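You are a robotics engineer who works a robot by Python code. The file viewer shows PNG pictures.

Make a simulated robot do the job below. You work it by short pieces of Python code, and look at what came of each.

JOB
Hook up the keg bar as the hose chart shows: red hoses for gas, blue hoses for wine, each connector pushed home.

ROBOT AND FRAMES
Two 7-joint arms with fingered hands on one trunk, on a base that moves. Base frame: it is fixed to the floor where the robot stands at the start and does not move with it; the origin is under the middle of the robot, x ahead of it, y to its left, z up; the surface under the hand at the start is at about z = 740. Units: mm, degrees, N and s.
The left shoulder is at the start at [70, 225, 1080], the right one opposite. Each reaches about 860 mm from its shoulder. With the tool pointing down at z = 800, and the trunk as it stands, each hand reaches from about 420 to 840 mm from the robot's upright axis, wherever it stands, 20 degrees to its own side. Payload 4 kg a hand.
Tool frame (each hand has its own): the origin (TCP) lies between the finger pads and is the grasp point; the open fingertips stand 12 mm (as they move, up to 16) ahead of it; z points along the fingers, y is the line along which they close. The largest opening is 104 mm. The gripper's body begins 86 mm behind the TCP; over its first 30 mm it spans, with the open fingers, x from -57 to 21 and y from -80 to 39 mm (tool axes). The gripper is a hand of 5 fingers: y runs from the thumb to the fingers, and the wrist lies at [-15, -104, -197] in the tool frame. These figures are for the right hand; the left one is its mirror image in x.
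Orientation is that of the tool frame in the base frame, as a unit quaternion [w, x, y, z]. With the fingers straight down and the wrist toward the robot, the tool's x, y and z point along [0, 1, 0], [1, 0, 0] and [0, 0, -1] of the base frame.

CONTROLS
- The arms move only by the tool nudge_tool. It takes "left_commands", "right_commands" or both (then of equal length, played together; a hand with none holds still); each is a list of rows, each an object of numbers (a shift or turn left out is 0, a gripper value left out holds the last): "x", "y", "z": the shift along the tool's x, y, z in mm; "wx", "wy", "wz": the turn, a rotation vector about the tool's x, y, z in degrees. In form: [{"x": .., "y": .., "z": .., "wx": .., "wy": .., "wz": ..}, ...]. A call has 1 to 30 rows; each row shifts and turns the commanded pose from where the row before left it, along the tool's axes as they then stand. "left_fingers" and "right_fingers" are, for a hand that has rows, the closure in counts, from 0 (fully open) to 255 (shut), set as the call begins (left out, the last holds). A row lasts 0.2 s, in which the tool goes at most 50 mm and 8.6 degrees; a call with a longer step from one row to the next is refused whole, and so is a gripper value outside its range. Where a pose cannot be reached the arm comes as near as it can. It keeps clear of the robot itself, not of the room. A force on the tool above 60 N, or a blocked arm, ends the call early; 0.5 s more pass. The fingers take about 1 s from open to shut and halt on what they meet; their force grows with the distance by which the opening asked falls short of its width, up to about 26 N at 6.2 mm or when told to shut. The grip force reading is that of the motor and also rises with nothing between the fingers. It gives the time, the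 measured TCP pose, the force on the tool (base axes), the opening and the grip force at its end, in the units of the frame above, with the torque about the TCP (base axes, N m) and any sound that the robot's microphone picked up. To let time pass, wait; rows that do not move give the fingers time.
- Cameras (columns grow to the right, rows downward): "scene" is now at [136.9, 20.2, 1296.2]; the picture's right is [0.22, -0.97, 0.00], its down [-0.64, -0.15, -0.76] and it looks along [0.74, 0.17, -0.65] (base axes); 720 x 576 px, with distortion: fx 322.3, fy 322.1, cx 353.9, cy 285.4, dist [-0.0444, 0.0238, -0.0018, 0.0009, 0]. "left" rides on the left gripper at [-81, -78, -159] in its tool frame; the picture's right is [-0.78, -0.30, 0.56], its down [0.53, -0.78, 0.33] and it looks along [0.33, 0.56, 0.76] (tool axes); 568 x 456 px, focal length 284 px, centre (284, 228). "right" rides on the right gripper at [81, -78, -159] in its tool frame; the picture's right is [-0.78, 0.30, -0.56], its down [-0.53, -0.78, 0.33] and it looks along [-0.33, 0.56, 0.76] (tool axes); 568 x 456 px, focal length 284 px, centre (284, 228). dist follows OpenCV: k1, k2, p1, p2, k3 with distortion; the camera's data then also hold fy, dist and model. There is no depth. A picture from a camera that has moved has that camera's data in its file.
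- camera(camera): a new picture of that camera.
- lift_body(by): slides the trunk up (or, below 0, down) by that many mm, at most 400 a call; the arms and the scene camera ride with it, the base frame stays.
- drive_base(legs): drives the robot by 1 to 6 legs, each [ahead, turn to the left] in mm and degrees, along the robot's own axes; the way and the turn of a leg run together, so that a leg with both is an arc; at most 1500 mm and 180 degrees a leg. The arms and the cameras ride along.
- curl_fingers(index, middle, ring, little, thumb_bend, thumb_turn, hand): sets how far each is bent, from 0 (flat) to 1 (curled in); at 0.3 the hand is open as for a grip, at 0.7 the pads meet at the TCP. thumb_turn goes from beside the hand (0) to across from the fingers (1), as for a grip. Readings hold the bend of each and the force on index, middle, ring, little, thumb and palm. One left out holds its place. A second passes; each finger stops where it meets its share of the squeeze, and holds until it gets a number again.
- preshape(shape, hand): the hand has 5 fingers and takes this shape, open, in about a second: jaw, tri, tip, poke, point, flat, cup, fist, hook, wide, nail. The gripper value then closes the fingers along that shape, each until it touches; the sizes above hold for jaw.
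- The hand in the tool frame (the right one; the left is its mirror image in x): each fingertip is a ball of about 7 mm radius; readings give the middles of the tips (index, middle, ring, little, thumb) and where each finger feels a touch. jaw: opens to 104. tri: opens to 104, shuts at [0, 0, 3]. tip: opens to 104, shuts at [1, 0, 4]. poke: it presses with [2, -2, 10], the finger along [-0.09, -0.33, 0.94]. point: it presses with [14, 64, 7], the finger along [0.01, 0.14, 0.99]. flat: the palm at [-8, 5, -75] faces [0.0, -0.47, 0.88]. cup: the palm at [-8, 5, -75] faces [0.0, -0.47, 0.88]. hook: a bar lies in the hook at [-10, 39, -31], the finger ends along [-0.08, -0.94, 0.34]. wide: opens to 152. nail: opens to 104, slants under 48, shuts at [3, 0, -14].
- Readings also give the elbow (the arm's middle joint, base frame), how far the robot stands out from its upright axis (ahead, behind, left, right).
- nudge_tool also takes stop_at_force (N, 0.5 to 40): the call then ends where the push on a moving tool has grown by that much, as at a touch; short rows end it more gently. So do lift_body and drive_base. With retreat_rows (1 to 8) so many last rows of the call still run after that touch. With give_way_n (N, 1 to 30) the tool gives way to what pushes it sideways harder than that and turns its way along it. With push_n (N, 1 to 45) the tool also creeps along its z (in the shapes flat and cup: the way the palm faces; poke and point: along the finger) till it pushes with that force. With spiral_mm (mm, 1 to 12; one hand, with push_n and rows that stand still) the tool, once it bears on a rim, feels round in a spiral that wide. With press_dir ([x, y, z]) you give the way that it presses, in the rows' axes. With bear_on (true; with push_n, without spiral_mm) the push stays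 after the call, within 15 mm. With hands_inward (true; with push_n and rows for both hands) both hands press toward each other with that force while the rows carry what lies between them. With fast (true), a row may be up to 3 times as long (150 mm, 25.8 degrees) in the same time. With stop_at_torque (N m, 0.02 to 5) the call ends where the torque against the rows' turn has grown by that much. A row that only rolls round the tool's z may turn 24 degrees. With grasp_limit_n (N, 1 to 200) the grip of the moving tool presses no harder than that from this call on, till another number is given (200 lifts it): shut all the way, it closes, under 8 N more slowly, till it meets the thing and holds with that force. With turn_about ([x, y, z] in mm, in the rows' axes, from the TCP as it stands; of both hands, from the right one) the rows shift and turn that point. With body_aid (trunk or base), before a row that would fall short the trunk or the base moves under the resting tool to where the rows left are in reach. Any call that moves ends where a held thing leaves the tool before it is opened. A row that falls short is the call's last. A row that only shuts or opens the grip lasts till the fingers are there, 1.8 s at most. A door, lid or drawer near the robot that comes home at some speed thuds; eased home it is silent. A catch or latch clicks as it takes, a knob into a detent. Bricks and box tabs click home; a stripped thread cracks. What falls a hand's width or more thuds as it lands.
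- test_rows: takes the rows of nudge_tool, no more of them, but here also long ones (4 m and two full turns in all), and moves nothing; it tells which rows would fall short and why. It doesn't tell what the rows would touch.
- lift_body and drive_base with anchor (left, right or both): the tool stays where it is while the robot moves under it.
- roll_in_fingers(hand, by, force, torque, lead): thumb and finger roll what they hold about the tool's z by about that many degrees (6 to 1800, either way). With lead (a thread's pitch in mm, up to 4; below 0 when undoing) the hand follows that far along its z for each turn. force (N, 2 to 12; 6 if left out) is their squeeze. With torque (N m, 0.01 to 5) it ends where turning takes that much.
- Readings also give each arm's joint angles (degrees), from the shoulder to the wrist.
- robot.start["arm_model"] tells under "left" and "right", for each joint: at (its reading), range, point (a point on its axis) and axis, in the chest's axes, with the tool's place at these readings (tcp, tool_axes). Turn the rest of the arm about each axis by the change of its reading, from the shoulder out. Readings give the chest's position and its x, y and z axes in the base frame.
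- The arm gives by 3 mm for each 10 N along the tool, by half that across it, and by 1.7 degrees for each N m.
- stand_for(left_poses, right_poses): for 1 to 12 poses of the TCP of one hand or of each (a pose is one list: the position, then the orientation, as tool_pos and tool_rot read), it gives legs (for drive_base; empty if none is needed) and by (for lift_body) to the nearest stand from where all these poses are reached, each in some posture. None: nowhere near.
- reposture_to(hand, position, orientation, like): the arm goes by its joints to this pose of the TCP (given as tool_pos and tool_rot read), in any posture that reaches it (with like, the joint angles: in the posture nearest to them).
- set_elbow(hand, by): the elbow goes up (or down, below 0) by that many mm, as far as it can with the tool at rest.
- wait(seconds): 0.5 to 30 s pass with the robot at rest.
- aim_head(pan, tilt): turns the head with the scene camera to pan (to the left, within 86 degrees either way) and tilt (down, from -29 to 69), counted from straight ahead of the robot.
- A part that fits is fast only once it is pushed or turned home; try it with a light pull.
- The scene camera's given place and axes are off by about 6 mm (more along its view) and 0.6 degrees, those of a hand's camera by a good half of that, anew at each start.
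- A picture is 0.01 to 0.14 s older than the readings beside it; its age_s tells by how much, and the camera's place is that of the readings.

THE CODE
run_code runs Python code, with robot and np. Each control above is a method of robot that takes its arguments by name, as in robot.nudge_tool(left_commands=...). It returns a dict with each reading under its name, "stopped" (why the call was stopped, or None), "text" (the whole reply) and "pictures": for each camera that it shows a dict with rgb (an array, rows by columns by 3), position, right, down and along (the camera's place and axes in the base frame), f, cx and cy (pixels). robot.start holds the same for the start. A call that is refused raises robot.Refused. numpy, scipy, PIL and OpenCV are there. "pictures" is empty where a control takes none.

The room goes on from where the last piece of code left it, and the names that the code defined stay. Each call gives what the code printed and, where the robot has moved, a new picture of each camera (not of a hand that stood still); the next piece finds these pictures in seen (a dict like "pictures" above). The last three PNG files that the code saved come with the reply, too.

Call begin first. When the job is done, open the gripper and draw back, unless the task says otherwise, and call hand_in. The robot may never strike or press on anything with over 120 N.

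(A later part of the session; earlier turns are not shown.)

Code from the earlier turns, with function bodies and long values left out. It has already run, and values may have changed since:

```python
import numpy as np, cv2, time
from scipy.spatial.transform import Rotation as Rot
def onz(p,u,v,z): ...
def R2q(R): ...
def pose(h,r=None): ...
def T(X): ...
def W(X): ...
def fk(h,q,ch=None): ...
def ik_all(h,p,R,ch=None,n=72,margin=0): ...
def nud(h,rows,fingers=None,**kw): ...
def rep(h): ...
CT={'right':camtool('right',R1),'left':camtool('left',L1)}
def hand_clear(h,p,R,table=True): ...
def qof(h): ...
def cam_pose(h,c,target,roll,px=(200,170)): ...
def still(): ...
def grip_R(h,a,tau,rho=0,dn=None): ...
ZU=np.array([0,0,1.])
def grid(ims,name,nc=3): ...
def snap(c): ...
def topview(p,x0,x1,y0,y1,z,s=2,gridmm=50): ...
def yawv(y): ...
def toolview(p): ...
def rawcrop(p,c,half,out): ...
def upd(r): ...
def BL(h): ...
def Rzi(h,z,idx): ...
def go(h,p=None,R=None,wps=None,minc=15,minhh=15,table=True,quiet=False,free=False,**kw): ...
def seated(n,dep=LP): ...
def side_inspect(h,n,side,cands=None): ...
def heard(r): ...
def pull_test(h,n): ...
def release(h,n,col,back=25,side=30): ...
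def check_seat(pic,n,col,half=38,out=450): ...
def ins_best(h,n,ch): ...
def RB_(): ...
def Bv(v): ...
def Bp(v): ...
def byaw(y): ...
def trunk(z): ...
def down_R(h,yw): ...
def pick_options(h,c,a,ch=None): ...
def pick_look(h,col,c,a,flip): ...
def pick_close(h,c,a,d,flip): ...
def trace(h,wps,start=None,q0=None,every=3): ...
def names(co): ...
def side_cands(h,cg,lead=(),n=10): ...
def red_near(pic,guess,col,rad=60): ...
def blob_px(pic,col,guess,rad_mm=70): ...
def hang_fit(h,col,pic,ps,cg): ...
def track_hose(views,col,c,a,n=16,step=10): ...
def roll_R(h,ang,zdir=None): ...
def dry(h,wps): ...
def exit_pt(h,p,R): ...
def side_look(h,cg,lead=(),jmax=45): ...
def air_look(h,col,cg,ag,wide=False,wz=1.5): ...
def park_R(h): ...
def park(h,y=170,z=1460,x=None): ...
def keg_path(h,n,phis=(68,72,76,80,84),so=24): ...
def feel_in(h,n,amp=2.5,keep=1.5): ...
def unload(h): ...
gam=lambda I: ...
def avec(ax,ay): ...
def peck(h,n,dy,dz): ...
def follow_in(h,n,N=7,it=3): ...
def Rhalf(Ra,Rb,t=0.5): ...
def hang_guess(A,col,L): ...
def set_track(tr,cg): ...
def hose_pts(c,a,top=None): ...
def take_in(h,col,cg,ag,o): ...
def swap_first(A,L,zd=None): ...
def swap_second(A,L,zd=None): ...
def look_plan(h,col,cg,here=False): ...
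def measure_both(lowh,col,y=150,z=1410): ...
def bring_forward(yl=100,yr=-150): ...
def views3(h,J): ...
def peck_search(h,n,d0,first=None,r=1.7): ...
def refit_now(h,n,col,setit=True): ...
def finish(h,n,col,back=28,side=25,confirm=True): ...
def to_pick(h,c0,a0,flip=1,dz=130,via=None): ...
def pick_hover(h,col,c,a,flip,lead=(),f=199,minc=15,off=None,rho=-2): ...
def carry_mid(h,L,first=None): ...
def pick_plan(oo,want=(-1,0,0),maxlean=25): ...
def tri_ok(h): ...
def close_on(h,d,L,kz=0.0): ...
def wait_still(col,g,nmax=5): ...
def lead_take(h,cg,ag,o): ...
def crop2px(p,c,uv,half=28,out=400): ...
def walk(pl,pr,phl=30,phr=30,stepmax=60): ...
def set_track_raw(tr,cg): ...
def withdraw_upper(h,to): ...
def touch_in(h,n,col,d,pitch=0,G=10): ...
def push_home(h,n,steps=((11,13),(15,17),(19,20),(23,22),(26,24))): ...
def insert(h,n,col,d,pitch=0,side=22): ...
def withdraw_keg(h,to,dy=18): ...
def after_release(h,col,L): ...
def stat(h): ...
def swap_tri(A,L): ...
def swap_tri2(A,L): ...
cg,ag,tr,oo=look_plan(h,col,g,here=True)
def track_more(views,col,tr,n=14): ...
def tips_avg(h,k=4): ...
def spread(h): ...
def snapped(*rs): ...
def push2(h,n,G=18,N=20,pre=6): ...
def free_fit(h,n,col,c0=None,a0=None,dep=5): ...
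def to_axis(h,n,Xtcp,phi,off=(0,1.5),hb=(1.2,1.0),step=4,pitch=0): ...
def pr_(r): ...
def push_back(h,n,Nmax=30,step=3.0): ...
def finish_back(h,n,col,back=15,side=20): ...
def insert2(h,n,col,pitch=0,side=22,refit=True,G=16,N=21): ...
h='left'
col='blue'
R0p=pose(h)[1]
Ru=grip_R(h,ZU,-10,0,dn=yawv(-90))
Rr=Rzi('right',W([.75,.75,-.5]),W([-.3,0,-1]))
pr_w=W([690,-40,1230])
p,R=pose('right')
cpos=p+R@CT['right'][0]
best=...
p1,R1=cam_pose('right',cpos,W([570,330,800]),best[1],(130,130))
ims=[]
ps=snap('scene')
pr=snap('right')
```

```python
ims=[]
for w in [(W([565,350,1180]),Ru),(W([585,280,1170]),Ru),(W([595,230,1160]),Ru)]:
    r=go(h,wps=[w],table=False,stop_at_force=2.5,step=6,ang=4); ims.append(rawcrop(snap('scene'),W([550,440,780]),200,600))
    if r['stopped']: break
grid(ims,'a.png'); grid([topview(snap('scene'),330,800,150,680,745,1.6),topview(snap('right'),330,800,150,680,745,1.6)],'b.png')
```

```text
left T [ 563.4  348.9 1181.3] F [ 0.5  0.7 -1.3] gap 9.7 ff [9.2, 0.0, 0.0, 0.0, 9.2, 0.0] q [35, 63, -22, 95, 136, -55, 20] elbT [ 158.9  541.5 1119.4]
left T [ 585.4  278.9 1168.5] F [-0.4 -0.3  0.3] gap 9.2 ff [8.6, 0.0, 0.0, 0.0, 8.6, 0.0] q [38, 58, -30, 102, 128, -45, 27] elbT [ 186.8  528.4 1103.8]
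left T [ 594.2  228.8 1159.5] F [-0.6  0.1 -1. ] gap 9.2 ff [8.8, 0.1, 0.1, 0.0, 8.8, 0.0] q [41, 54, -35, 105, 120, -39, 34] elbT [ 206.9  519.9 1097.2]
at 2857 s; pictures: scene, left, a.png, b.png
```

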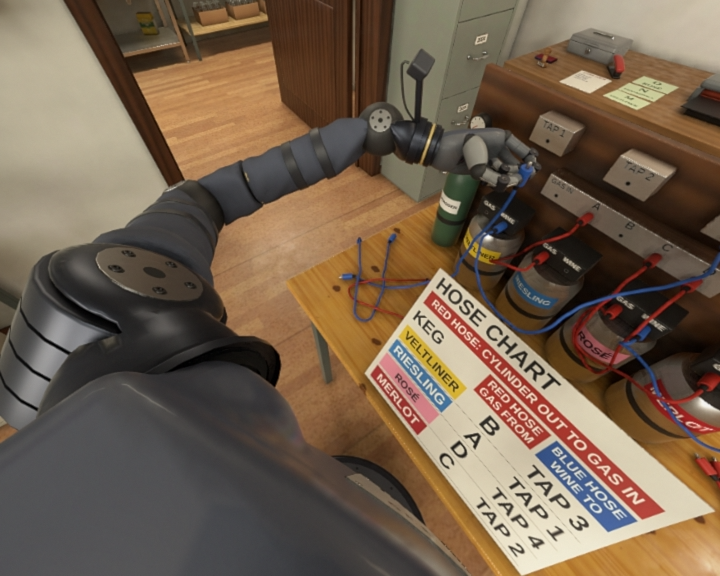

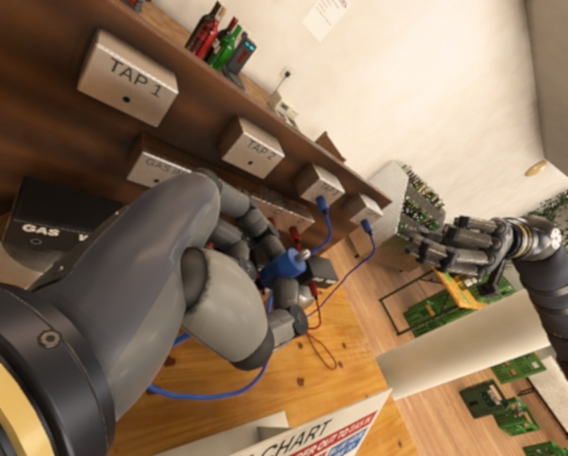

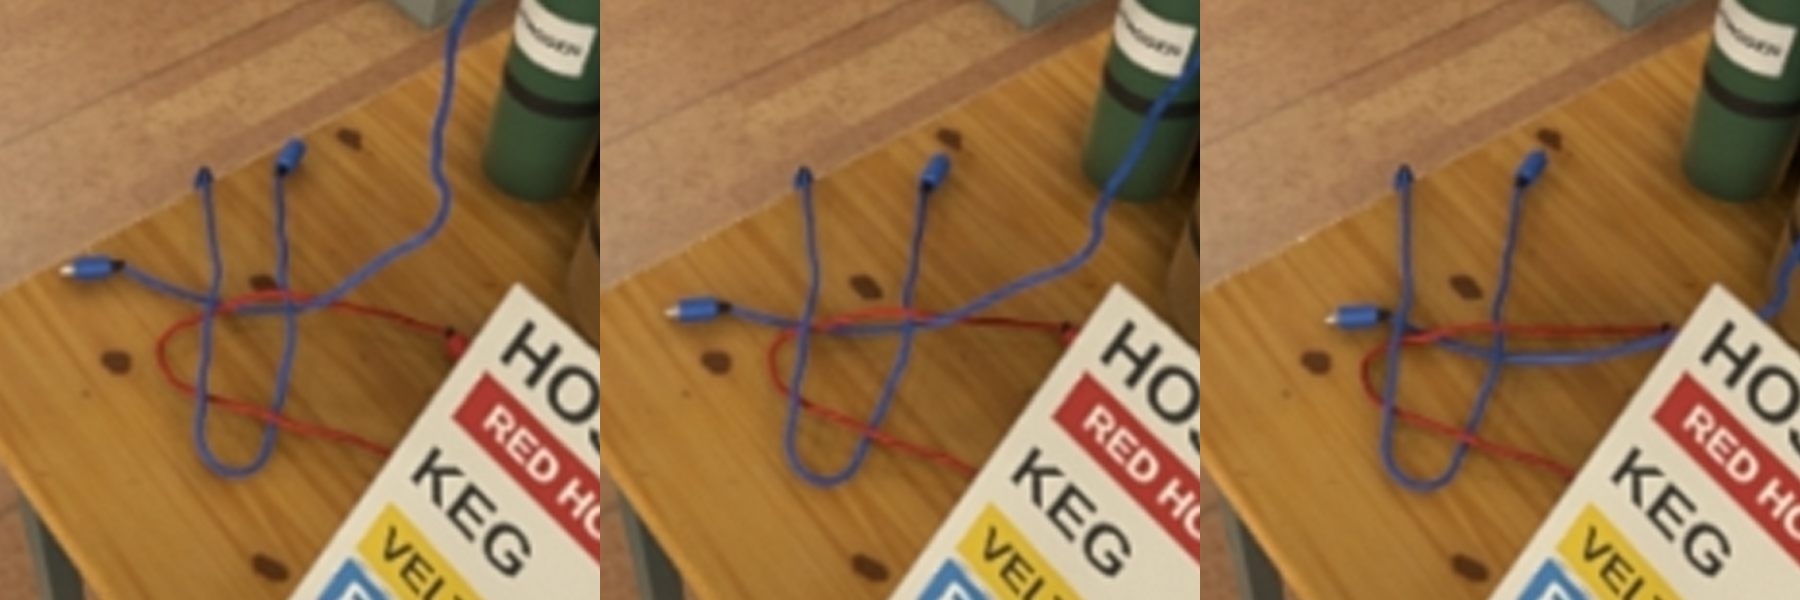

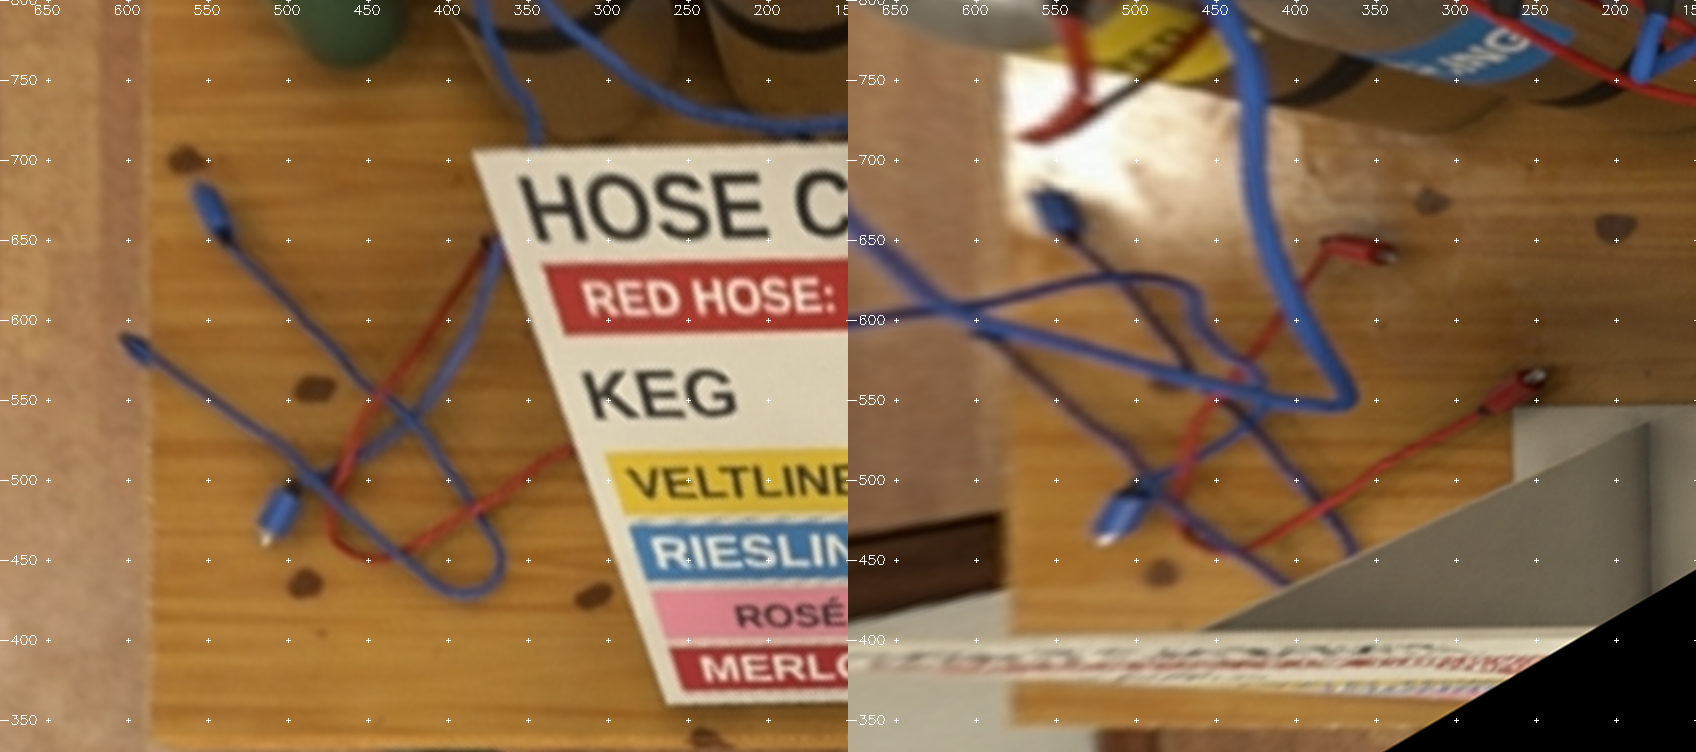

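```python
ims=[]
for w in [(W([592,235,1205]),Ru),(W([585,260,1255]),Ru),(W([572,295,1300]),Ru)]:
    r=go(h,wps=[w],table=False,stop_at_force=2.5,step=5,ang=4); ims.append(rawcrop(snap('scene'),W([550,440,780]),200,600))
    if r['stopped']: break
grid(ims,'a.png'); grid([topview(snap('scene'),330,800,150,680,745,1.6),topview(snap('right'),330,800,150,680,745,1.6)],'b.png')
```

```text
left T [ 592.5  237.1 1205.4] F [-0.9  0.2 -0.6] gap 9.2 ff [8.5, 0.1, 0.1, 0.0, 8.6, 0.0] q [48, 56, -36, 105, 121, -41, 39] elbT [ 215.4  531.6 1120. ]
left T [ 587.1  258.2 1254. ] F [-0.6 -0.6  0.1] gap 9.2 ff [8.5, 0.0, 0.0, 0.0, 8.6, 0.1] q [53, 59, -34, 104, 122, -46, 44] elbT [ 213.9  537.4 1139.9]
left T [ 571.9  296.  1300.9] F [-0.8  0.1 -0.4] gap 9.2 ff [8.4, 0.0, 0.0, 0.0, 8.5, 0.0] q [57, 62, -30, 101, 127, -53, 45] elbT [ 204.6  547.7 1158.5]
at 2867 s; pictures: scene, left, a.png, b.png
```

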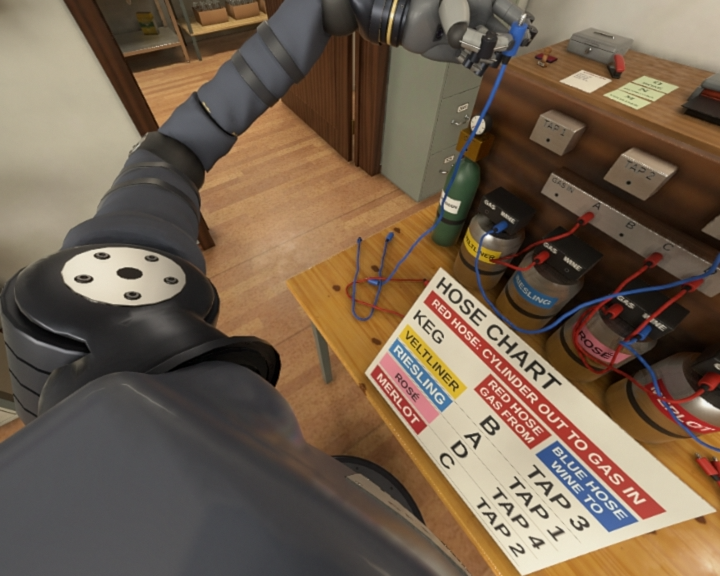

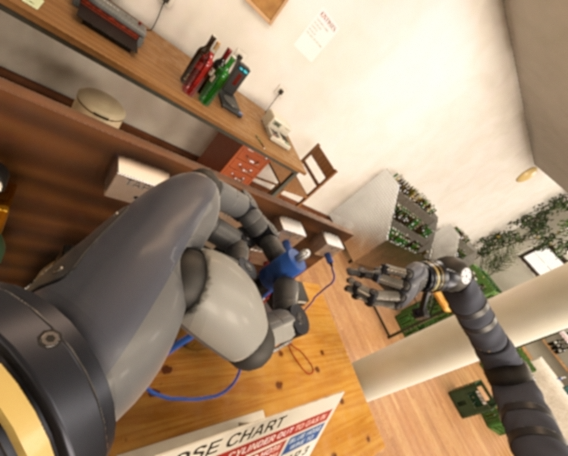

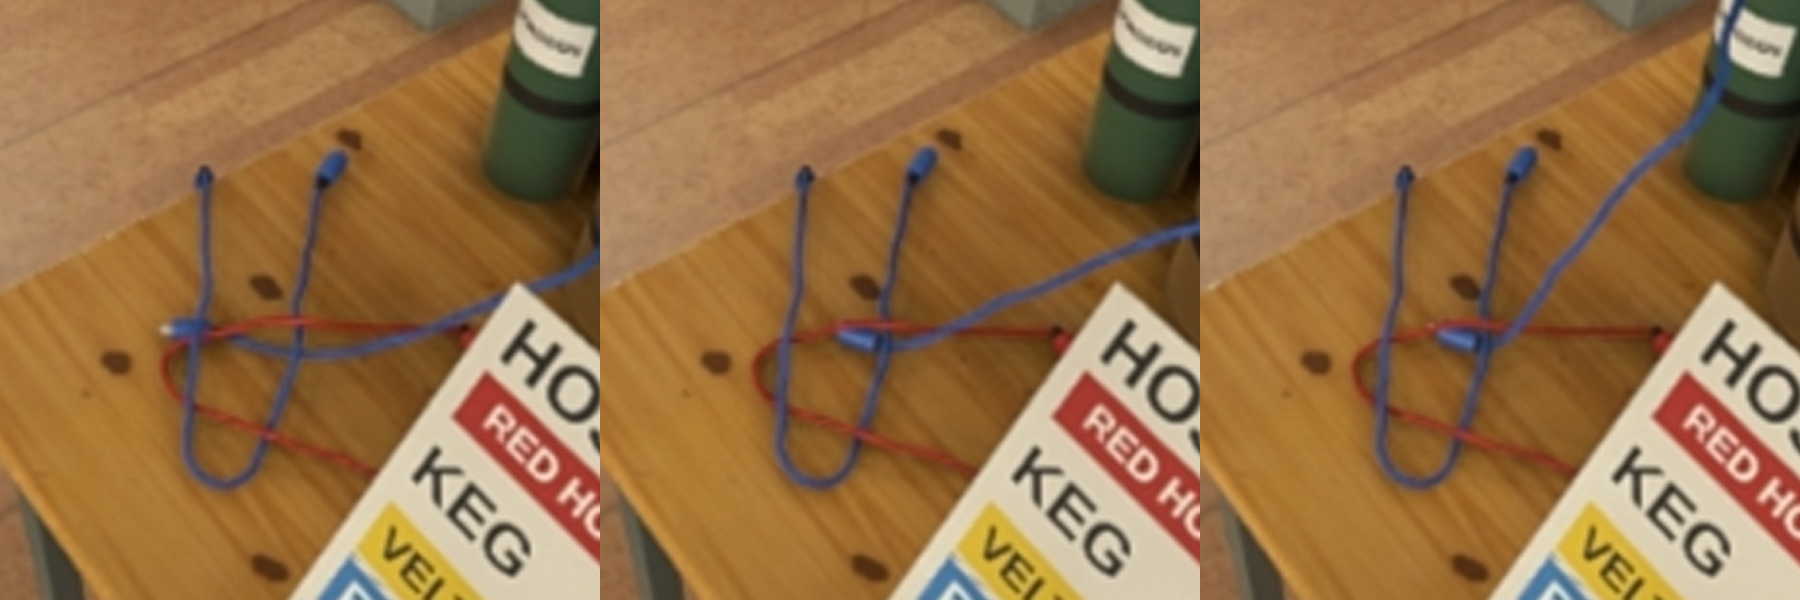

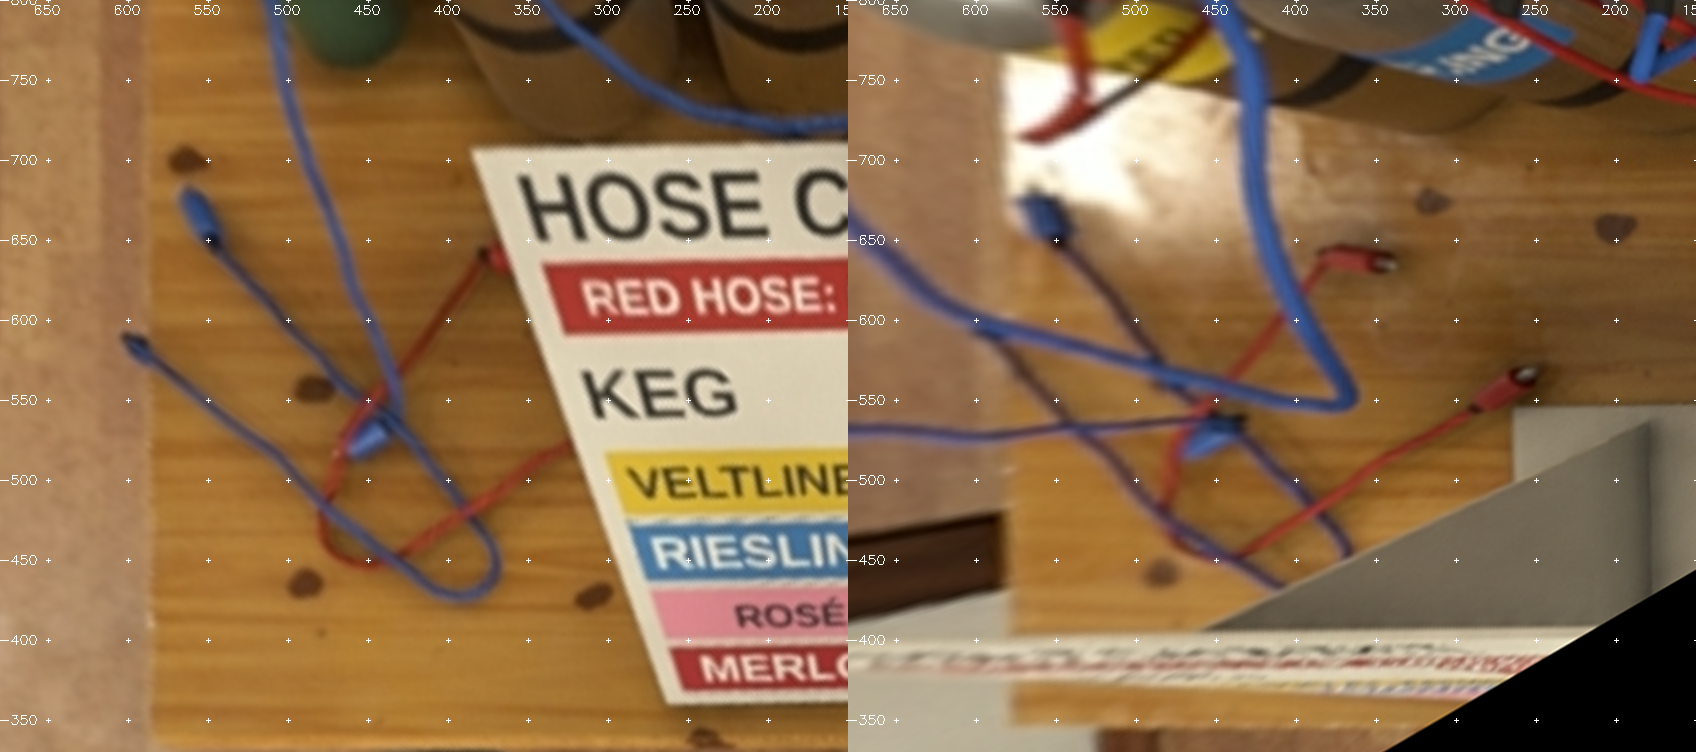

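```python
ims=[]
for w in [(W([585,265,1312]),Ru),(W([585,275,1340]),Ru),(W([580,295,1365]),Ru)]:
    r=go(h,wps=[w],table=False,stop_at_force=2.5,step=4,ang=4); ims.append(rawcrop(snap('scene'),W([550,440,780]),200,600))
    if r['stopped']: break
grid(ims,'a.png')
```

```text
left T [ 583.4  264.9 1312.3] F [ 0.6 -1.1 -1.3] gap 9.2 ff [8.6, 0.0, 0.0, 0.1, 8.5, 0.0] q [62, 58, -35, 102, 122, -50, 50] elbT [ 229.3  539.9 1163.9]
left T [ 585.4  275.6 1339. ] F [-0.5 -0.5 -0.5] gap 9.2 ff [8.5, 0.1, 0.1, 0.0, 8.4, 0.0] q [67, 57, -34, 99, 122, -54, 52] elbT [ 237.6  541.6 1174.9]
left T [ 580.5  293.5 1367.2] F [ 0.2  0.1 -1. ] gap 9.2 ff [8.5, 0.0, 0.0, 0.0, 8.4, 0.0] q [71, 57, -33, 95, 124, -59, 52] elbT [ 240.2  541.6 1189.2]
at 2876 s; pictures: scene, left, a.png
```

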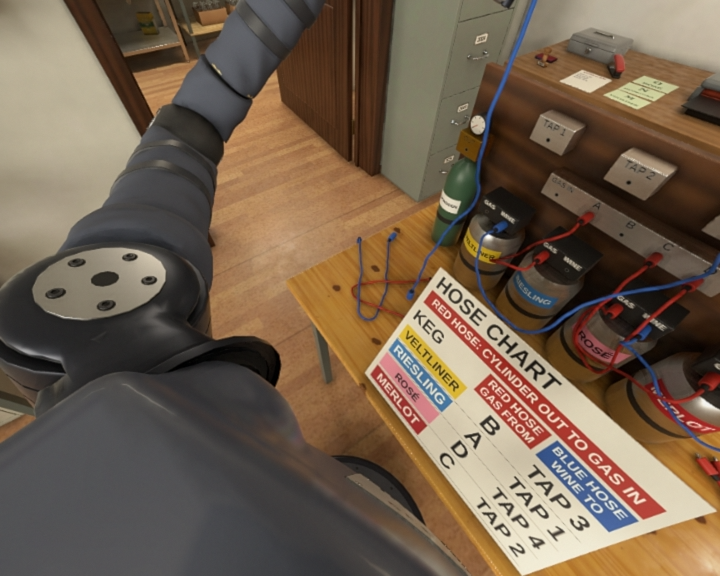

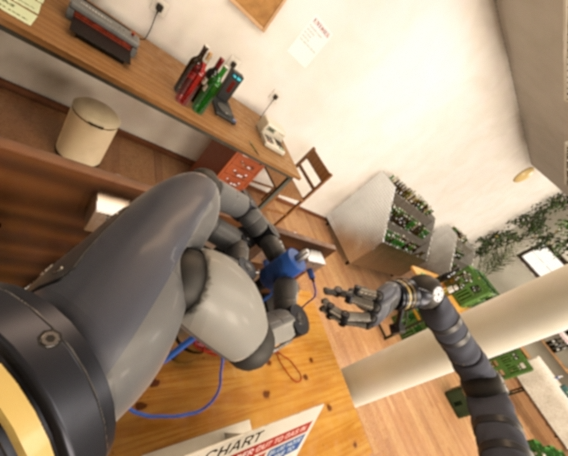

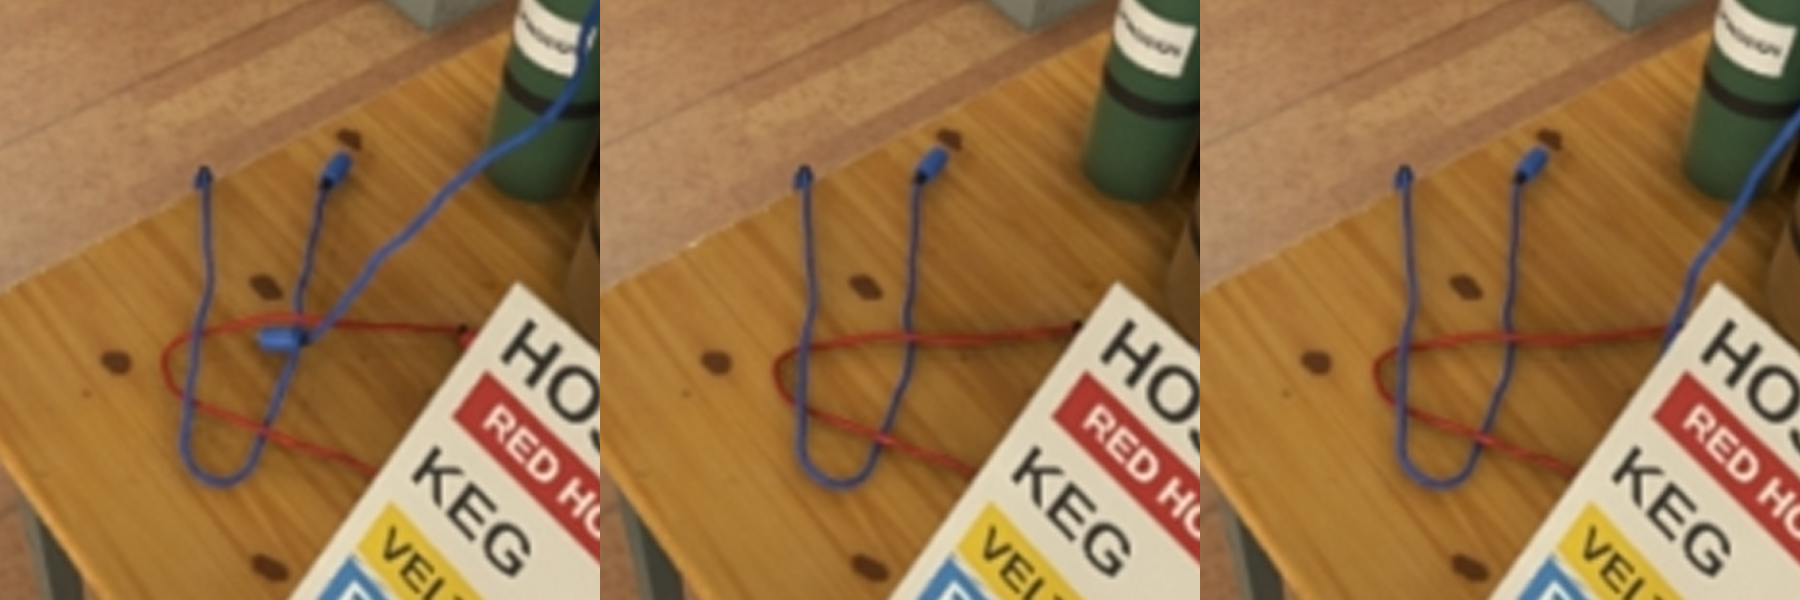

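```python
go(h,W([570,380,1420]),Ru,step=10,quiet=True)
go('right',W([620,-330,1240]),Rzi('right',W([1,.5,-.3]),-ZU),free=True,quiet=True)
i1=snap('scene')['rgb']
g,b,ps=carry_mid(h,560); grid([i1,rawcrop(toolview(snap(h)),BL(h),35,576)],'a.png'); rep(h); rep('right')
```

```text
left [620, 400, 1734] hand 485 board#7 arm 479 self 175 hh 709 jump 13 m 21 fail 4 q [105, 38, -40, 36, 129, -94, 39]
left [480, 20, 1734] hand 538 board#7 arm 1000000000 self 1000000000 hh 1000000000 jump 0 m 1000000000 fail 0 q [105, 38, -40, 36, 129, -94, 39]
Traceback (most recent call last):
  File "code313", line 4, in <module>
    g,b,ps=carry_mid(h,560); grid([i1,rawcrop(toolview(snap(h)),BL(h),35,576)],'a.png'); rep(h); rep('right')
           ~~~~~~~~~^^^^^^^
  File "code205", line 7, in carry_mid
    go(h,wps=wps,step=20,ang=6)
    ~~^^^^^^^^^^^^^^^^^^^^^^^^^
  File "code80", line 16, in go
    raise RuntimeError('path refused: '+fmt(s)+' tether %.0f/%.0f | '%(td,tl)+t[:300])
RuntimeError: path refused: hand 485 board#7 arm 479 self 175 hh 709 jump 13 m 21 fail 4 q [105, 38, -40, 36, 129, -94, 39] tether 0/1000000000 | left hand would fall short: row 1 (row 1: the arm is stretched; short by 21.0 mm and 3.0 degrees; another posture of the arm reaches the last pose; with body_aid the robot looks for a place from which the rows are in reach)
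left fingertips at the last pose, as now bent (base frame): [[485.0, 113.0,
at 2888 s; pictures: scene, right, left
```

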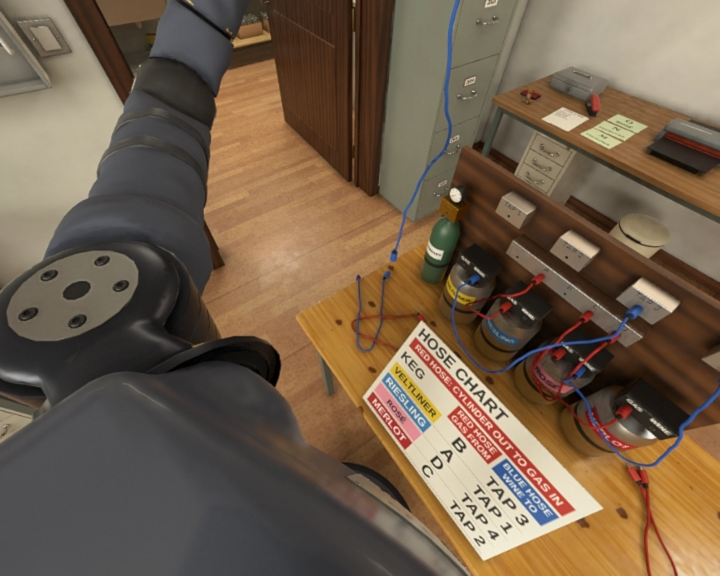

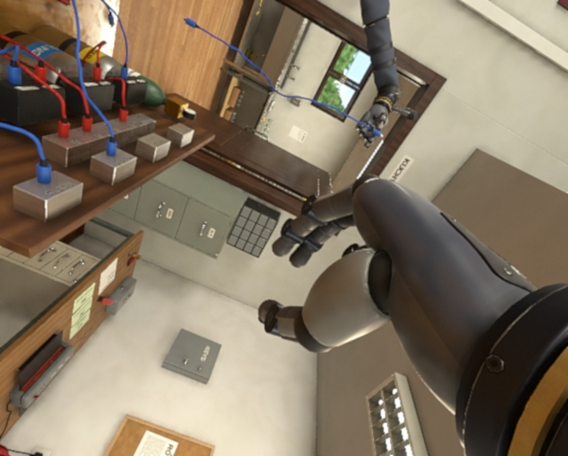

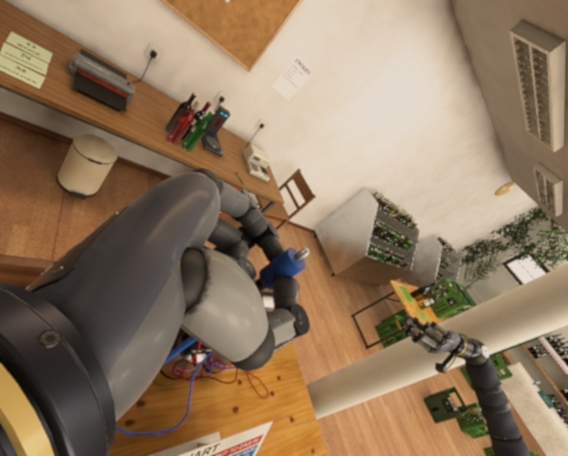

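```python
def carry_left(L):
    h='left'; trunk(1420); zt=1610+(L-430)*0.95
    Rup=grip_R(h,ZU,5,0,dn=yawv(-100))
    wps=[(W([520,320,zt-10]),Rhalf(pose(h)[1],Rup,0.6)),(W([480,20,zt]),Rup)]; dry(h,wps)
    go(h,wps=wps,step=20,ang=6)
    upd(robot.aim_head(pan=-8,tilt=55)); upd(robot.preshape(shape='tri',hand='right')); nud('right',[{}]*2,fingers=165); upd(robot.wait(seconds=7))
    return hang_guess(h,col,L+27)
g,b,ps=carry_left(560); grid([rawcrop(toolview(snap(h)),BL(h),35,400)],'a.png')
```

```text
left [520, 320, 1724] hand 492 board#7 arm 481 self 199 hh 676 jump 3 m 31 fail None q [95, 53, -36, 78, 133, -71, 63]
left [480, 20, 1734] hand 574 board#7 arm 485 self 157 hh 421 jump 6 m 31 fail None q [109, 37, -57, 109, 101, -32, 112]
left T [ 482.3   19.1 1736.1] F [-0.5 -0.1  0. ] gap 9.9 ff [8.4, 0.0, 0.0, 0.0, 8.4, 0.0] q [109, 36, -57, 108, 101, -32, 112] elbT [ 331.   466.8 1524.6]
guess px [361.8 317.3] [([357.0, 324.0], 195)]
at 2909 s; pictures: scene, right, left, a.png
```

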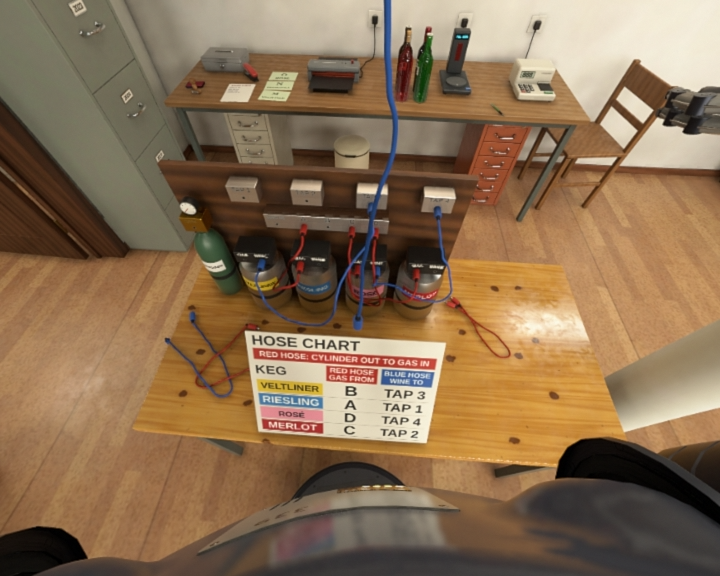

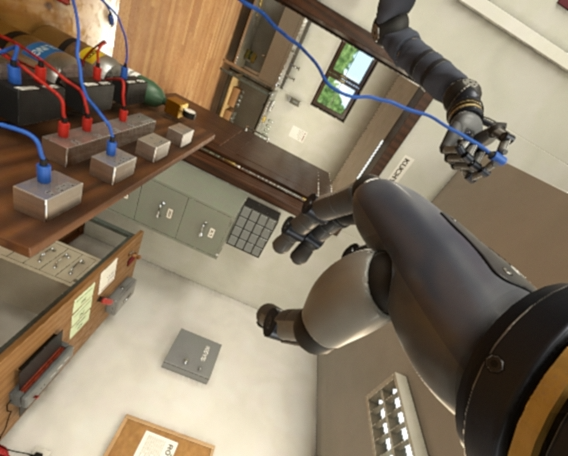

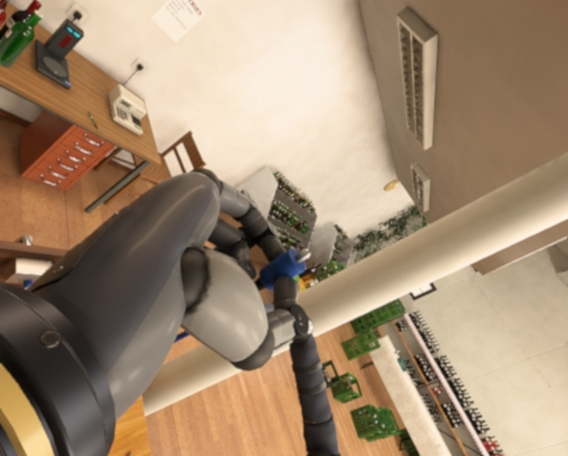

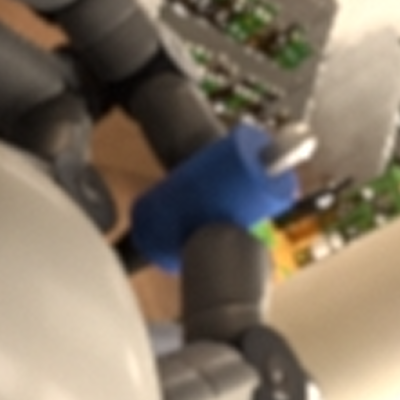

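```python
h='right'; GC=np.array([0,0,9.])
cg=onz(ps,*b[0][0],g[2]); wait_still(col,cg); cg,ag,tr,oo=look_plan(h,col,cg)
```

```text
swing px 0.1
Traceback (most recent call last):
  File "code315", line 2, in <module>
    cg=onz(ps,*b[0][0],g[2]); wait_still(col,cg); cg,ag,tr,oo=look_plan(h,col,cg)
                                                              ~~~~~~~~~^^^^^^^^^^
  File "code182", line 3, in look_plan
    pic=snap(h) if here else side_look(h,cg); ps=snap('scene'); rep(h)
                             ~~~~~~~~~^^^^^^
  File "code133", line 21, in side_look
    raise RuntimeError('no side look')
RuntimeError: no side look
at 2910 s; pictures: scene
```

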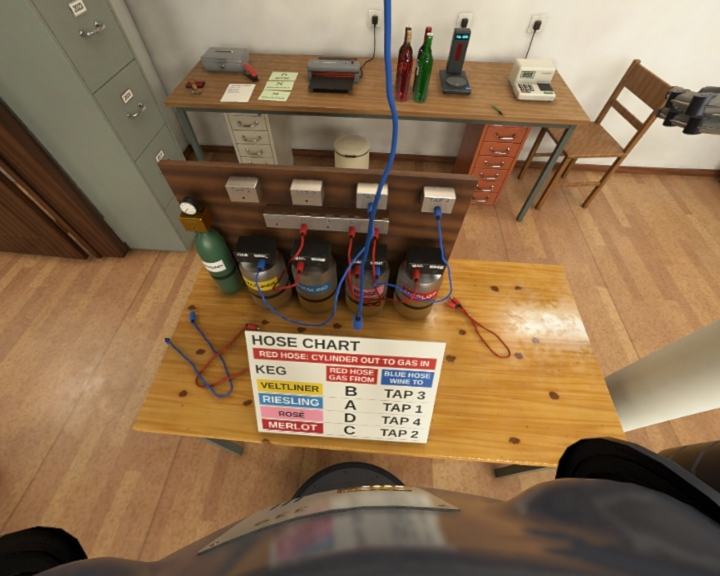

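```python
rep('right')
Rl=Rzi('right',W([0,.7,-.75]),W([-1,0,0]))
for via in ([(W([560,-200,1330]),Rzi('right',W([.5,1,-.3]),W([0,0,-1])))],[(W([560,-200,1330]),Rzi('right',W([.2,1,-.3]),W([-.5,0,-1])))],[]):
    dry('right',via+[(W([515,-125,1225]),Rl)]); print()
```

```text
right T [ 621.7 -330.7 1442.8] F [-0.1  0.4  1. ] gap 36.5 ff [0.0, 0.1, 0.0, 0.0, 0.0, 0.0] q [90, 108, -74, 104, 161, -61, -146] elbT [ 204.5 -534.4 1425.8]
right [560, -200, 1330] hand 205 pillar#2 arm 202 self 227 hh 409 jump 23 m 0 fail None q [141, 97, -141, 107, 162, -77, -166]
right [515, -125, 1225] hand 199 chart#17 arm 256 self 209 hh 403 jump 164 m 0 fail None q [-15, 72, 3, 118, 148, -52, -86]

right [560, -200, 1330] hand 199 pillar#2 arm 197 self 189 hh 411 jump 156 m 0 fail None q [13, 52, 11, 96, 149, -100, -123]
right [515, -125, 1225] hand 199 chart#17 arm 274 self 191 hh 410 jump 5 m 16 fail None q [-14, 67, 5, 118, 142, -55, -80]

right [515, -125, 1225] hand 199 chart#17 arm 208 self 217 hh 396 jump 148 m 1 fail None q [-14, 67, 5, 118, 142, -55, -80]
at 2910 s; pictures: none, as the robot has not moved
```

```python
upd(robot.set_elbow(hand='right',by=-170)); rep('right')
via=[(W([560,-200,1330]),Rzi('right',W([.5,1,-.3]),W([0,0,-1])))]
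dry('right',via+[(W([515,-125,1225]),Rl)])
Q,E,wc=ik_all('right',*pose('right'),margin=5,n=24)
for q_,e_ in zip(Q,E):
    if q_[5]<0: print(np.round(q_).astype(int).tolist(),np.round(T(e_)).astype(int).tolist())
```

```text
right T [ 622.  -331.  1443.2] F [ 0.5 -0.4  0.4] gap 36.6 ff [0.0, 0.0, 0.0, 0.0, 0.0, 0.0] q [164, 112, -124, 104, 133, -76, -123] elbT [ 262.3 -511.5 1309.8]
right [560, -200, 1330] hand 204 pillar#2 arm 202 self 222 hh 409 jump 9 m 2 fail None q [140, 97, -140, 107, 162, -77, -166]
right [515, -125, 1225] hand 199 chart#17 arm 256 self 209 hh 403 jump 163 m 0 fail None q [-16, 72, 4, 119, 148, -52, -85]
[20, 52, 45, 104, 114, -96, -109] [350, -450, 1245]
[5, 60, 47, 104, 123, -86, -115] [305, -485, 1270]
[-15, 67, 56, 104, 133, -76, -122] [264, -512, 1309]
[-46, 72, 75, 104, 145, -68, -132] [231, -529, 1359]
[163, 23, 123, 104, -112, -99, 143] [342, -323, 1701]
[32, 44, 45, 104, 106, -108, -105] [396, -410, 1234]
[165, 113, -124, 104, 133, -76, -122] [264, -512, 1309]
[134, 108, -105, 104, 145, -68, -132] [231, -529, 1359]
[95, 107, -78, 104, 158, -62, -144] [207, -534, 1417]
[15, 135, -45, 104, -142, -70, 164] [226, -450, 1640]
at 2913 s; pictures: scene
```

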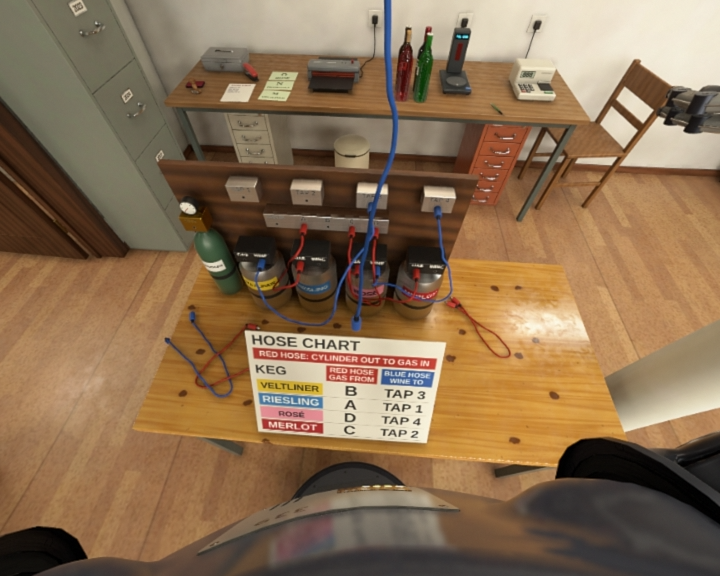

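```python
q0=qof('right')
for qt in ([-15,67,56,104,133,-76,-122],[5,60,47,104,123,-86,-115]):
    print(qt)
    for t in np.linspace(0,1,9):
        o_=fk('right',q0*(1-t)+np.array(qt)*t); print(np.round(T(o_[0])).astype(int).tolist(),'%.0f'%hand_clear('right',o_[0],o_[1])[0],end=' ; ')
    print()
```

```text
[-15, 67, 56, 104, 133, -76, -122]
[622, -330, 1443] 199 ; [612, -353, 1468] 203 ; [612, -340, 1495] 227 ; [620, -303, 1510] 250 ; [627, -262, 1513] 273 ; [631, -236, 1505] 288 ; [634, -237, 1490] 277 ; [633, -270, 1470] 241 ; [620, -331, 1445] 198 ; 
[5, 60, 47, 104, 123, -86, -115]
[622, -330, 1443] 199 ; [612, -351, 1472] 207 ; [611, -336, 1502] 232 ; [617, -299, 1521] 255 ; [622, -259, 1527] 279 ; [626, -233, 1521] 293 ; [630, -233, 1506] 288 ; [631, -266, 1479] 249 ; [620, -329, 1441] 199 ;
at 2913 s; pictures: none, as the robot has not moved
```

```python
p,R=pose('right'); upd(robot.reposture_to(hand='right',position=p.tolist(),orientation=R2q(R),like=[5,60,47,104,123,-86,-115])); rep('right')
cg,ag,tr,oo=look_plan(h,col,cg)
```

```text
right T [ 621.6 -331.4 1443.2] F [-0.2 -0.2  0.6] gap 36.6 ff [0.0, 0.0, 0.0, 0.0, 0.0, 0.0] q [-2, 63, 49, 104, 127, -82, -118] elbT [ 286.3 -498.5 1285.4]
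SHORT by 4.1 mm 0.4 deg
right T [ 500.9  -35.8 1219.6] F [ 0.6 -0.3 -0.4] gap 36.6 ff [0.1, 0.1, 0.1, 0.0, 0.1, 0.0] q [-17, 25, 9, 133, 106, -63, -135] elbT [ 177.3 -359.9 1130.9]
hand px [196.2 191.2] scene [([357.0, 324.0], 177)] guess px [358.4 320.5]
tri [ 473.4   25.2 1148. ] [2.6 2.6]
[ 475.9   25.7 1149.4] [ 0.  0. -1.] {'n': [31, 34], 'rms': 0.13, 'sd': [0.1, 0.1, 0.1, 1.1, 0.4]}
[[0, -1, 22], [-1, -3, 42], [0, -4, 62]]
take lean 25 idx [-0.6, -0.8, -0.0] hose clear 5 vis 18 [74, 26, -84, 92, 119, -90, -55]
take lean 25 idx [-0.8, -0.6, -0.0] hose clear 4 vis 20 [68, 32, -77, 97, 115, -84, -44]
take lean 25 idx [-0.4, -0.9, -0.0] hose clear 5 vis 16 [89, 19, -105, 88, 132, -87, -73]
at 2925 s; pictures: scene, right, a.png
```

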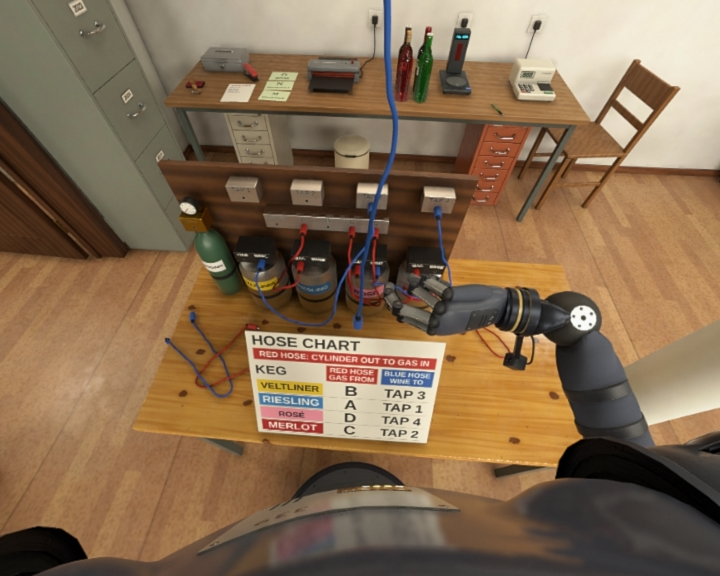

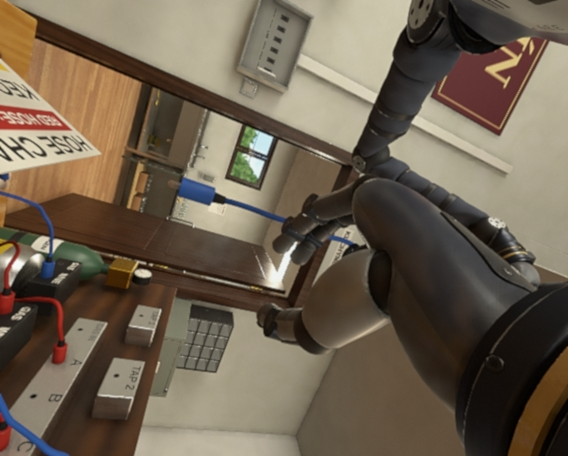

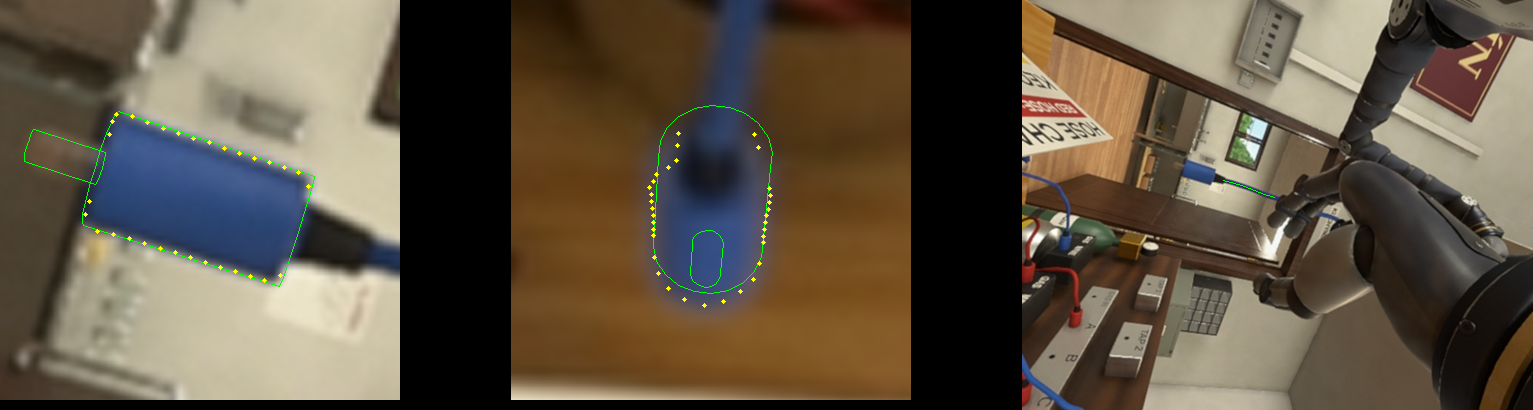

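```python
o=pick_plan(oo); c2,a2,d=take_in(h,col,cg,ag,o)
```

```text
chosen lean 25 idx [-1.  -0.1 -0. ] clear 4 [83, 45, -99, 110, 120, -52, -26]
approach clear 20
conn [ 476.    26.1 1148.9] in tool [15.4 -1.2 10.8] ax -24.3 ay 3.0 {'n': [33, 36], 'rms': 0.21, 'sd': [0.1, 0.1, 0.4, 0.6, 0.4]} gap 36.6
[-16.8  -3.2   5.8]
conn [ 474.8   25.8 1148.7] in tool [-3.1  0.6  8.7] ax -24.1 ay 1.7 {'n': [37, 36], 'rms': 0.14, 'sd': [0.0, 0.1, 0.3, 0.5, 0.3]} gap 36.6
[ 0.7  0.5 -0. ] z side view 1149.4
at 2935 s; pictures: scene, right, a.png
```

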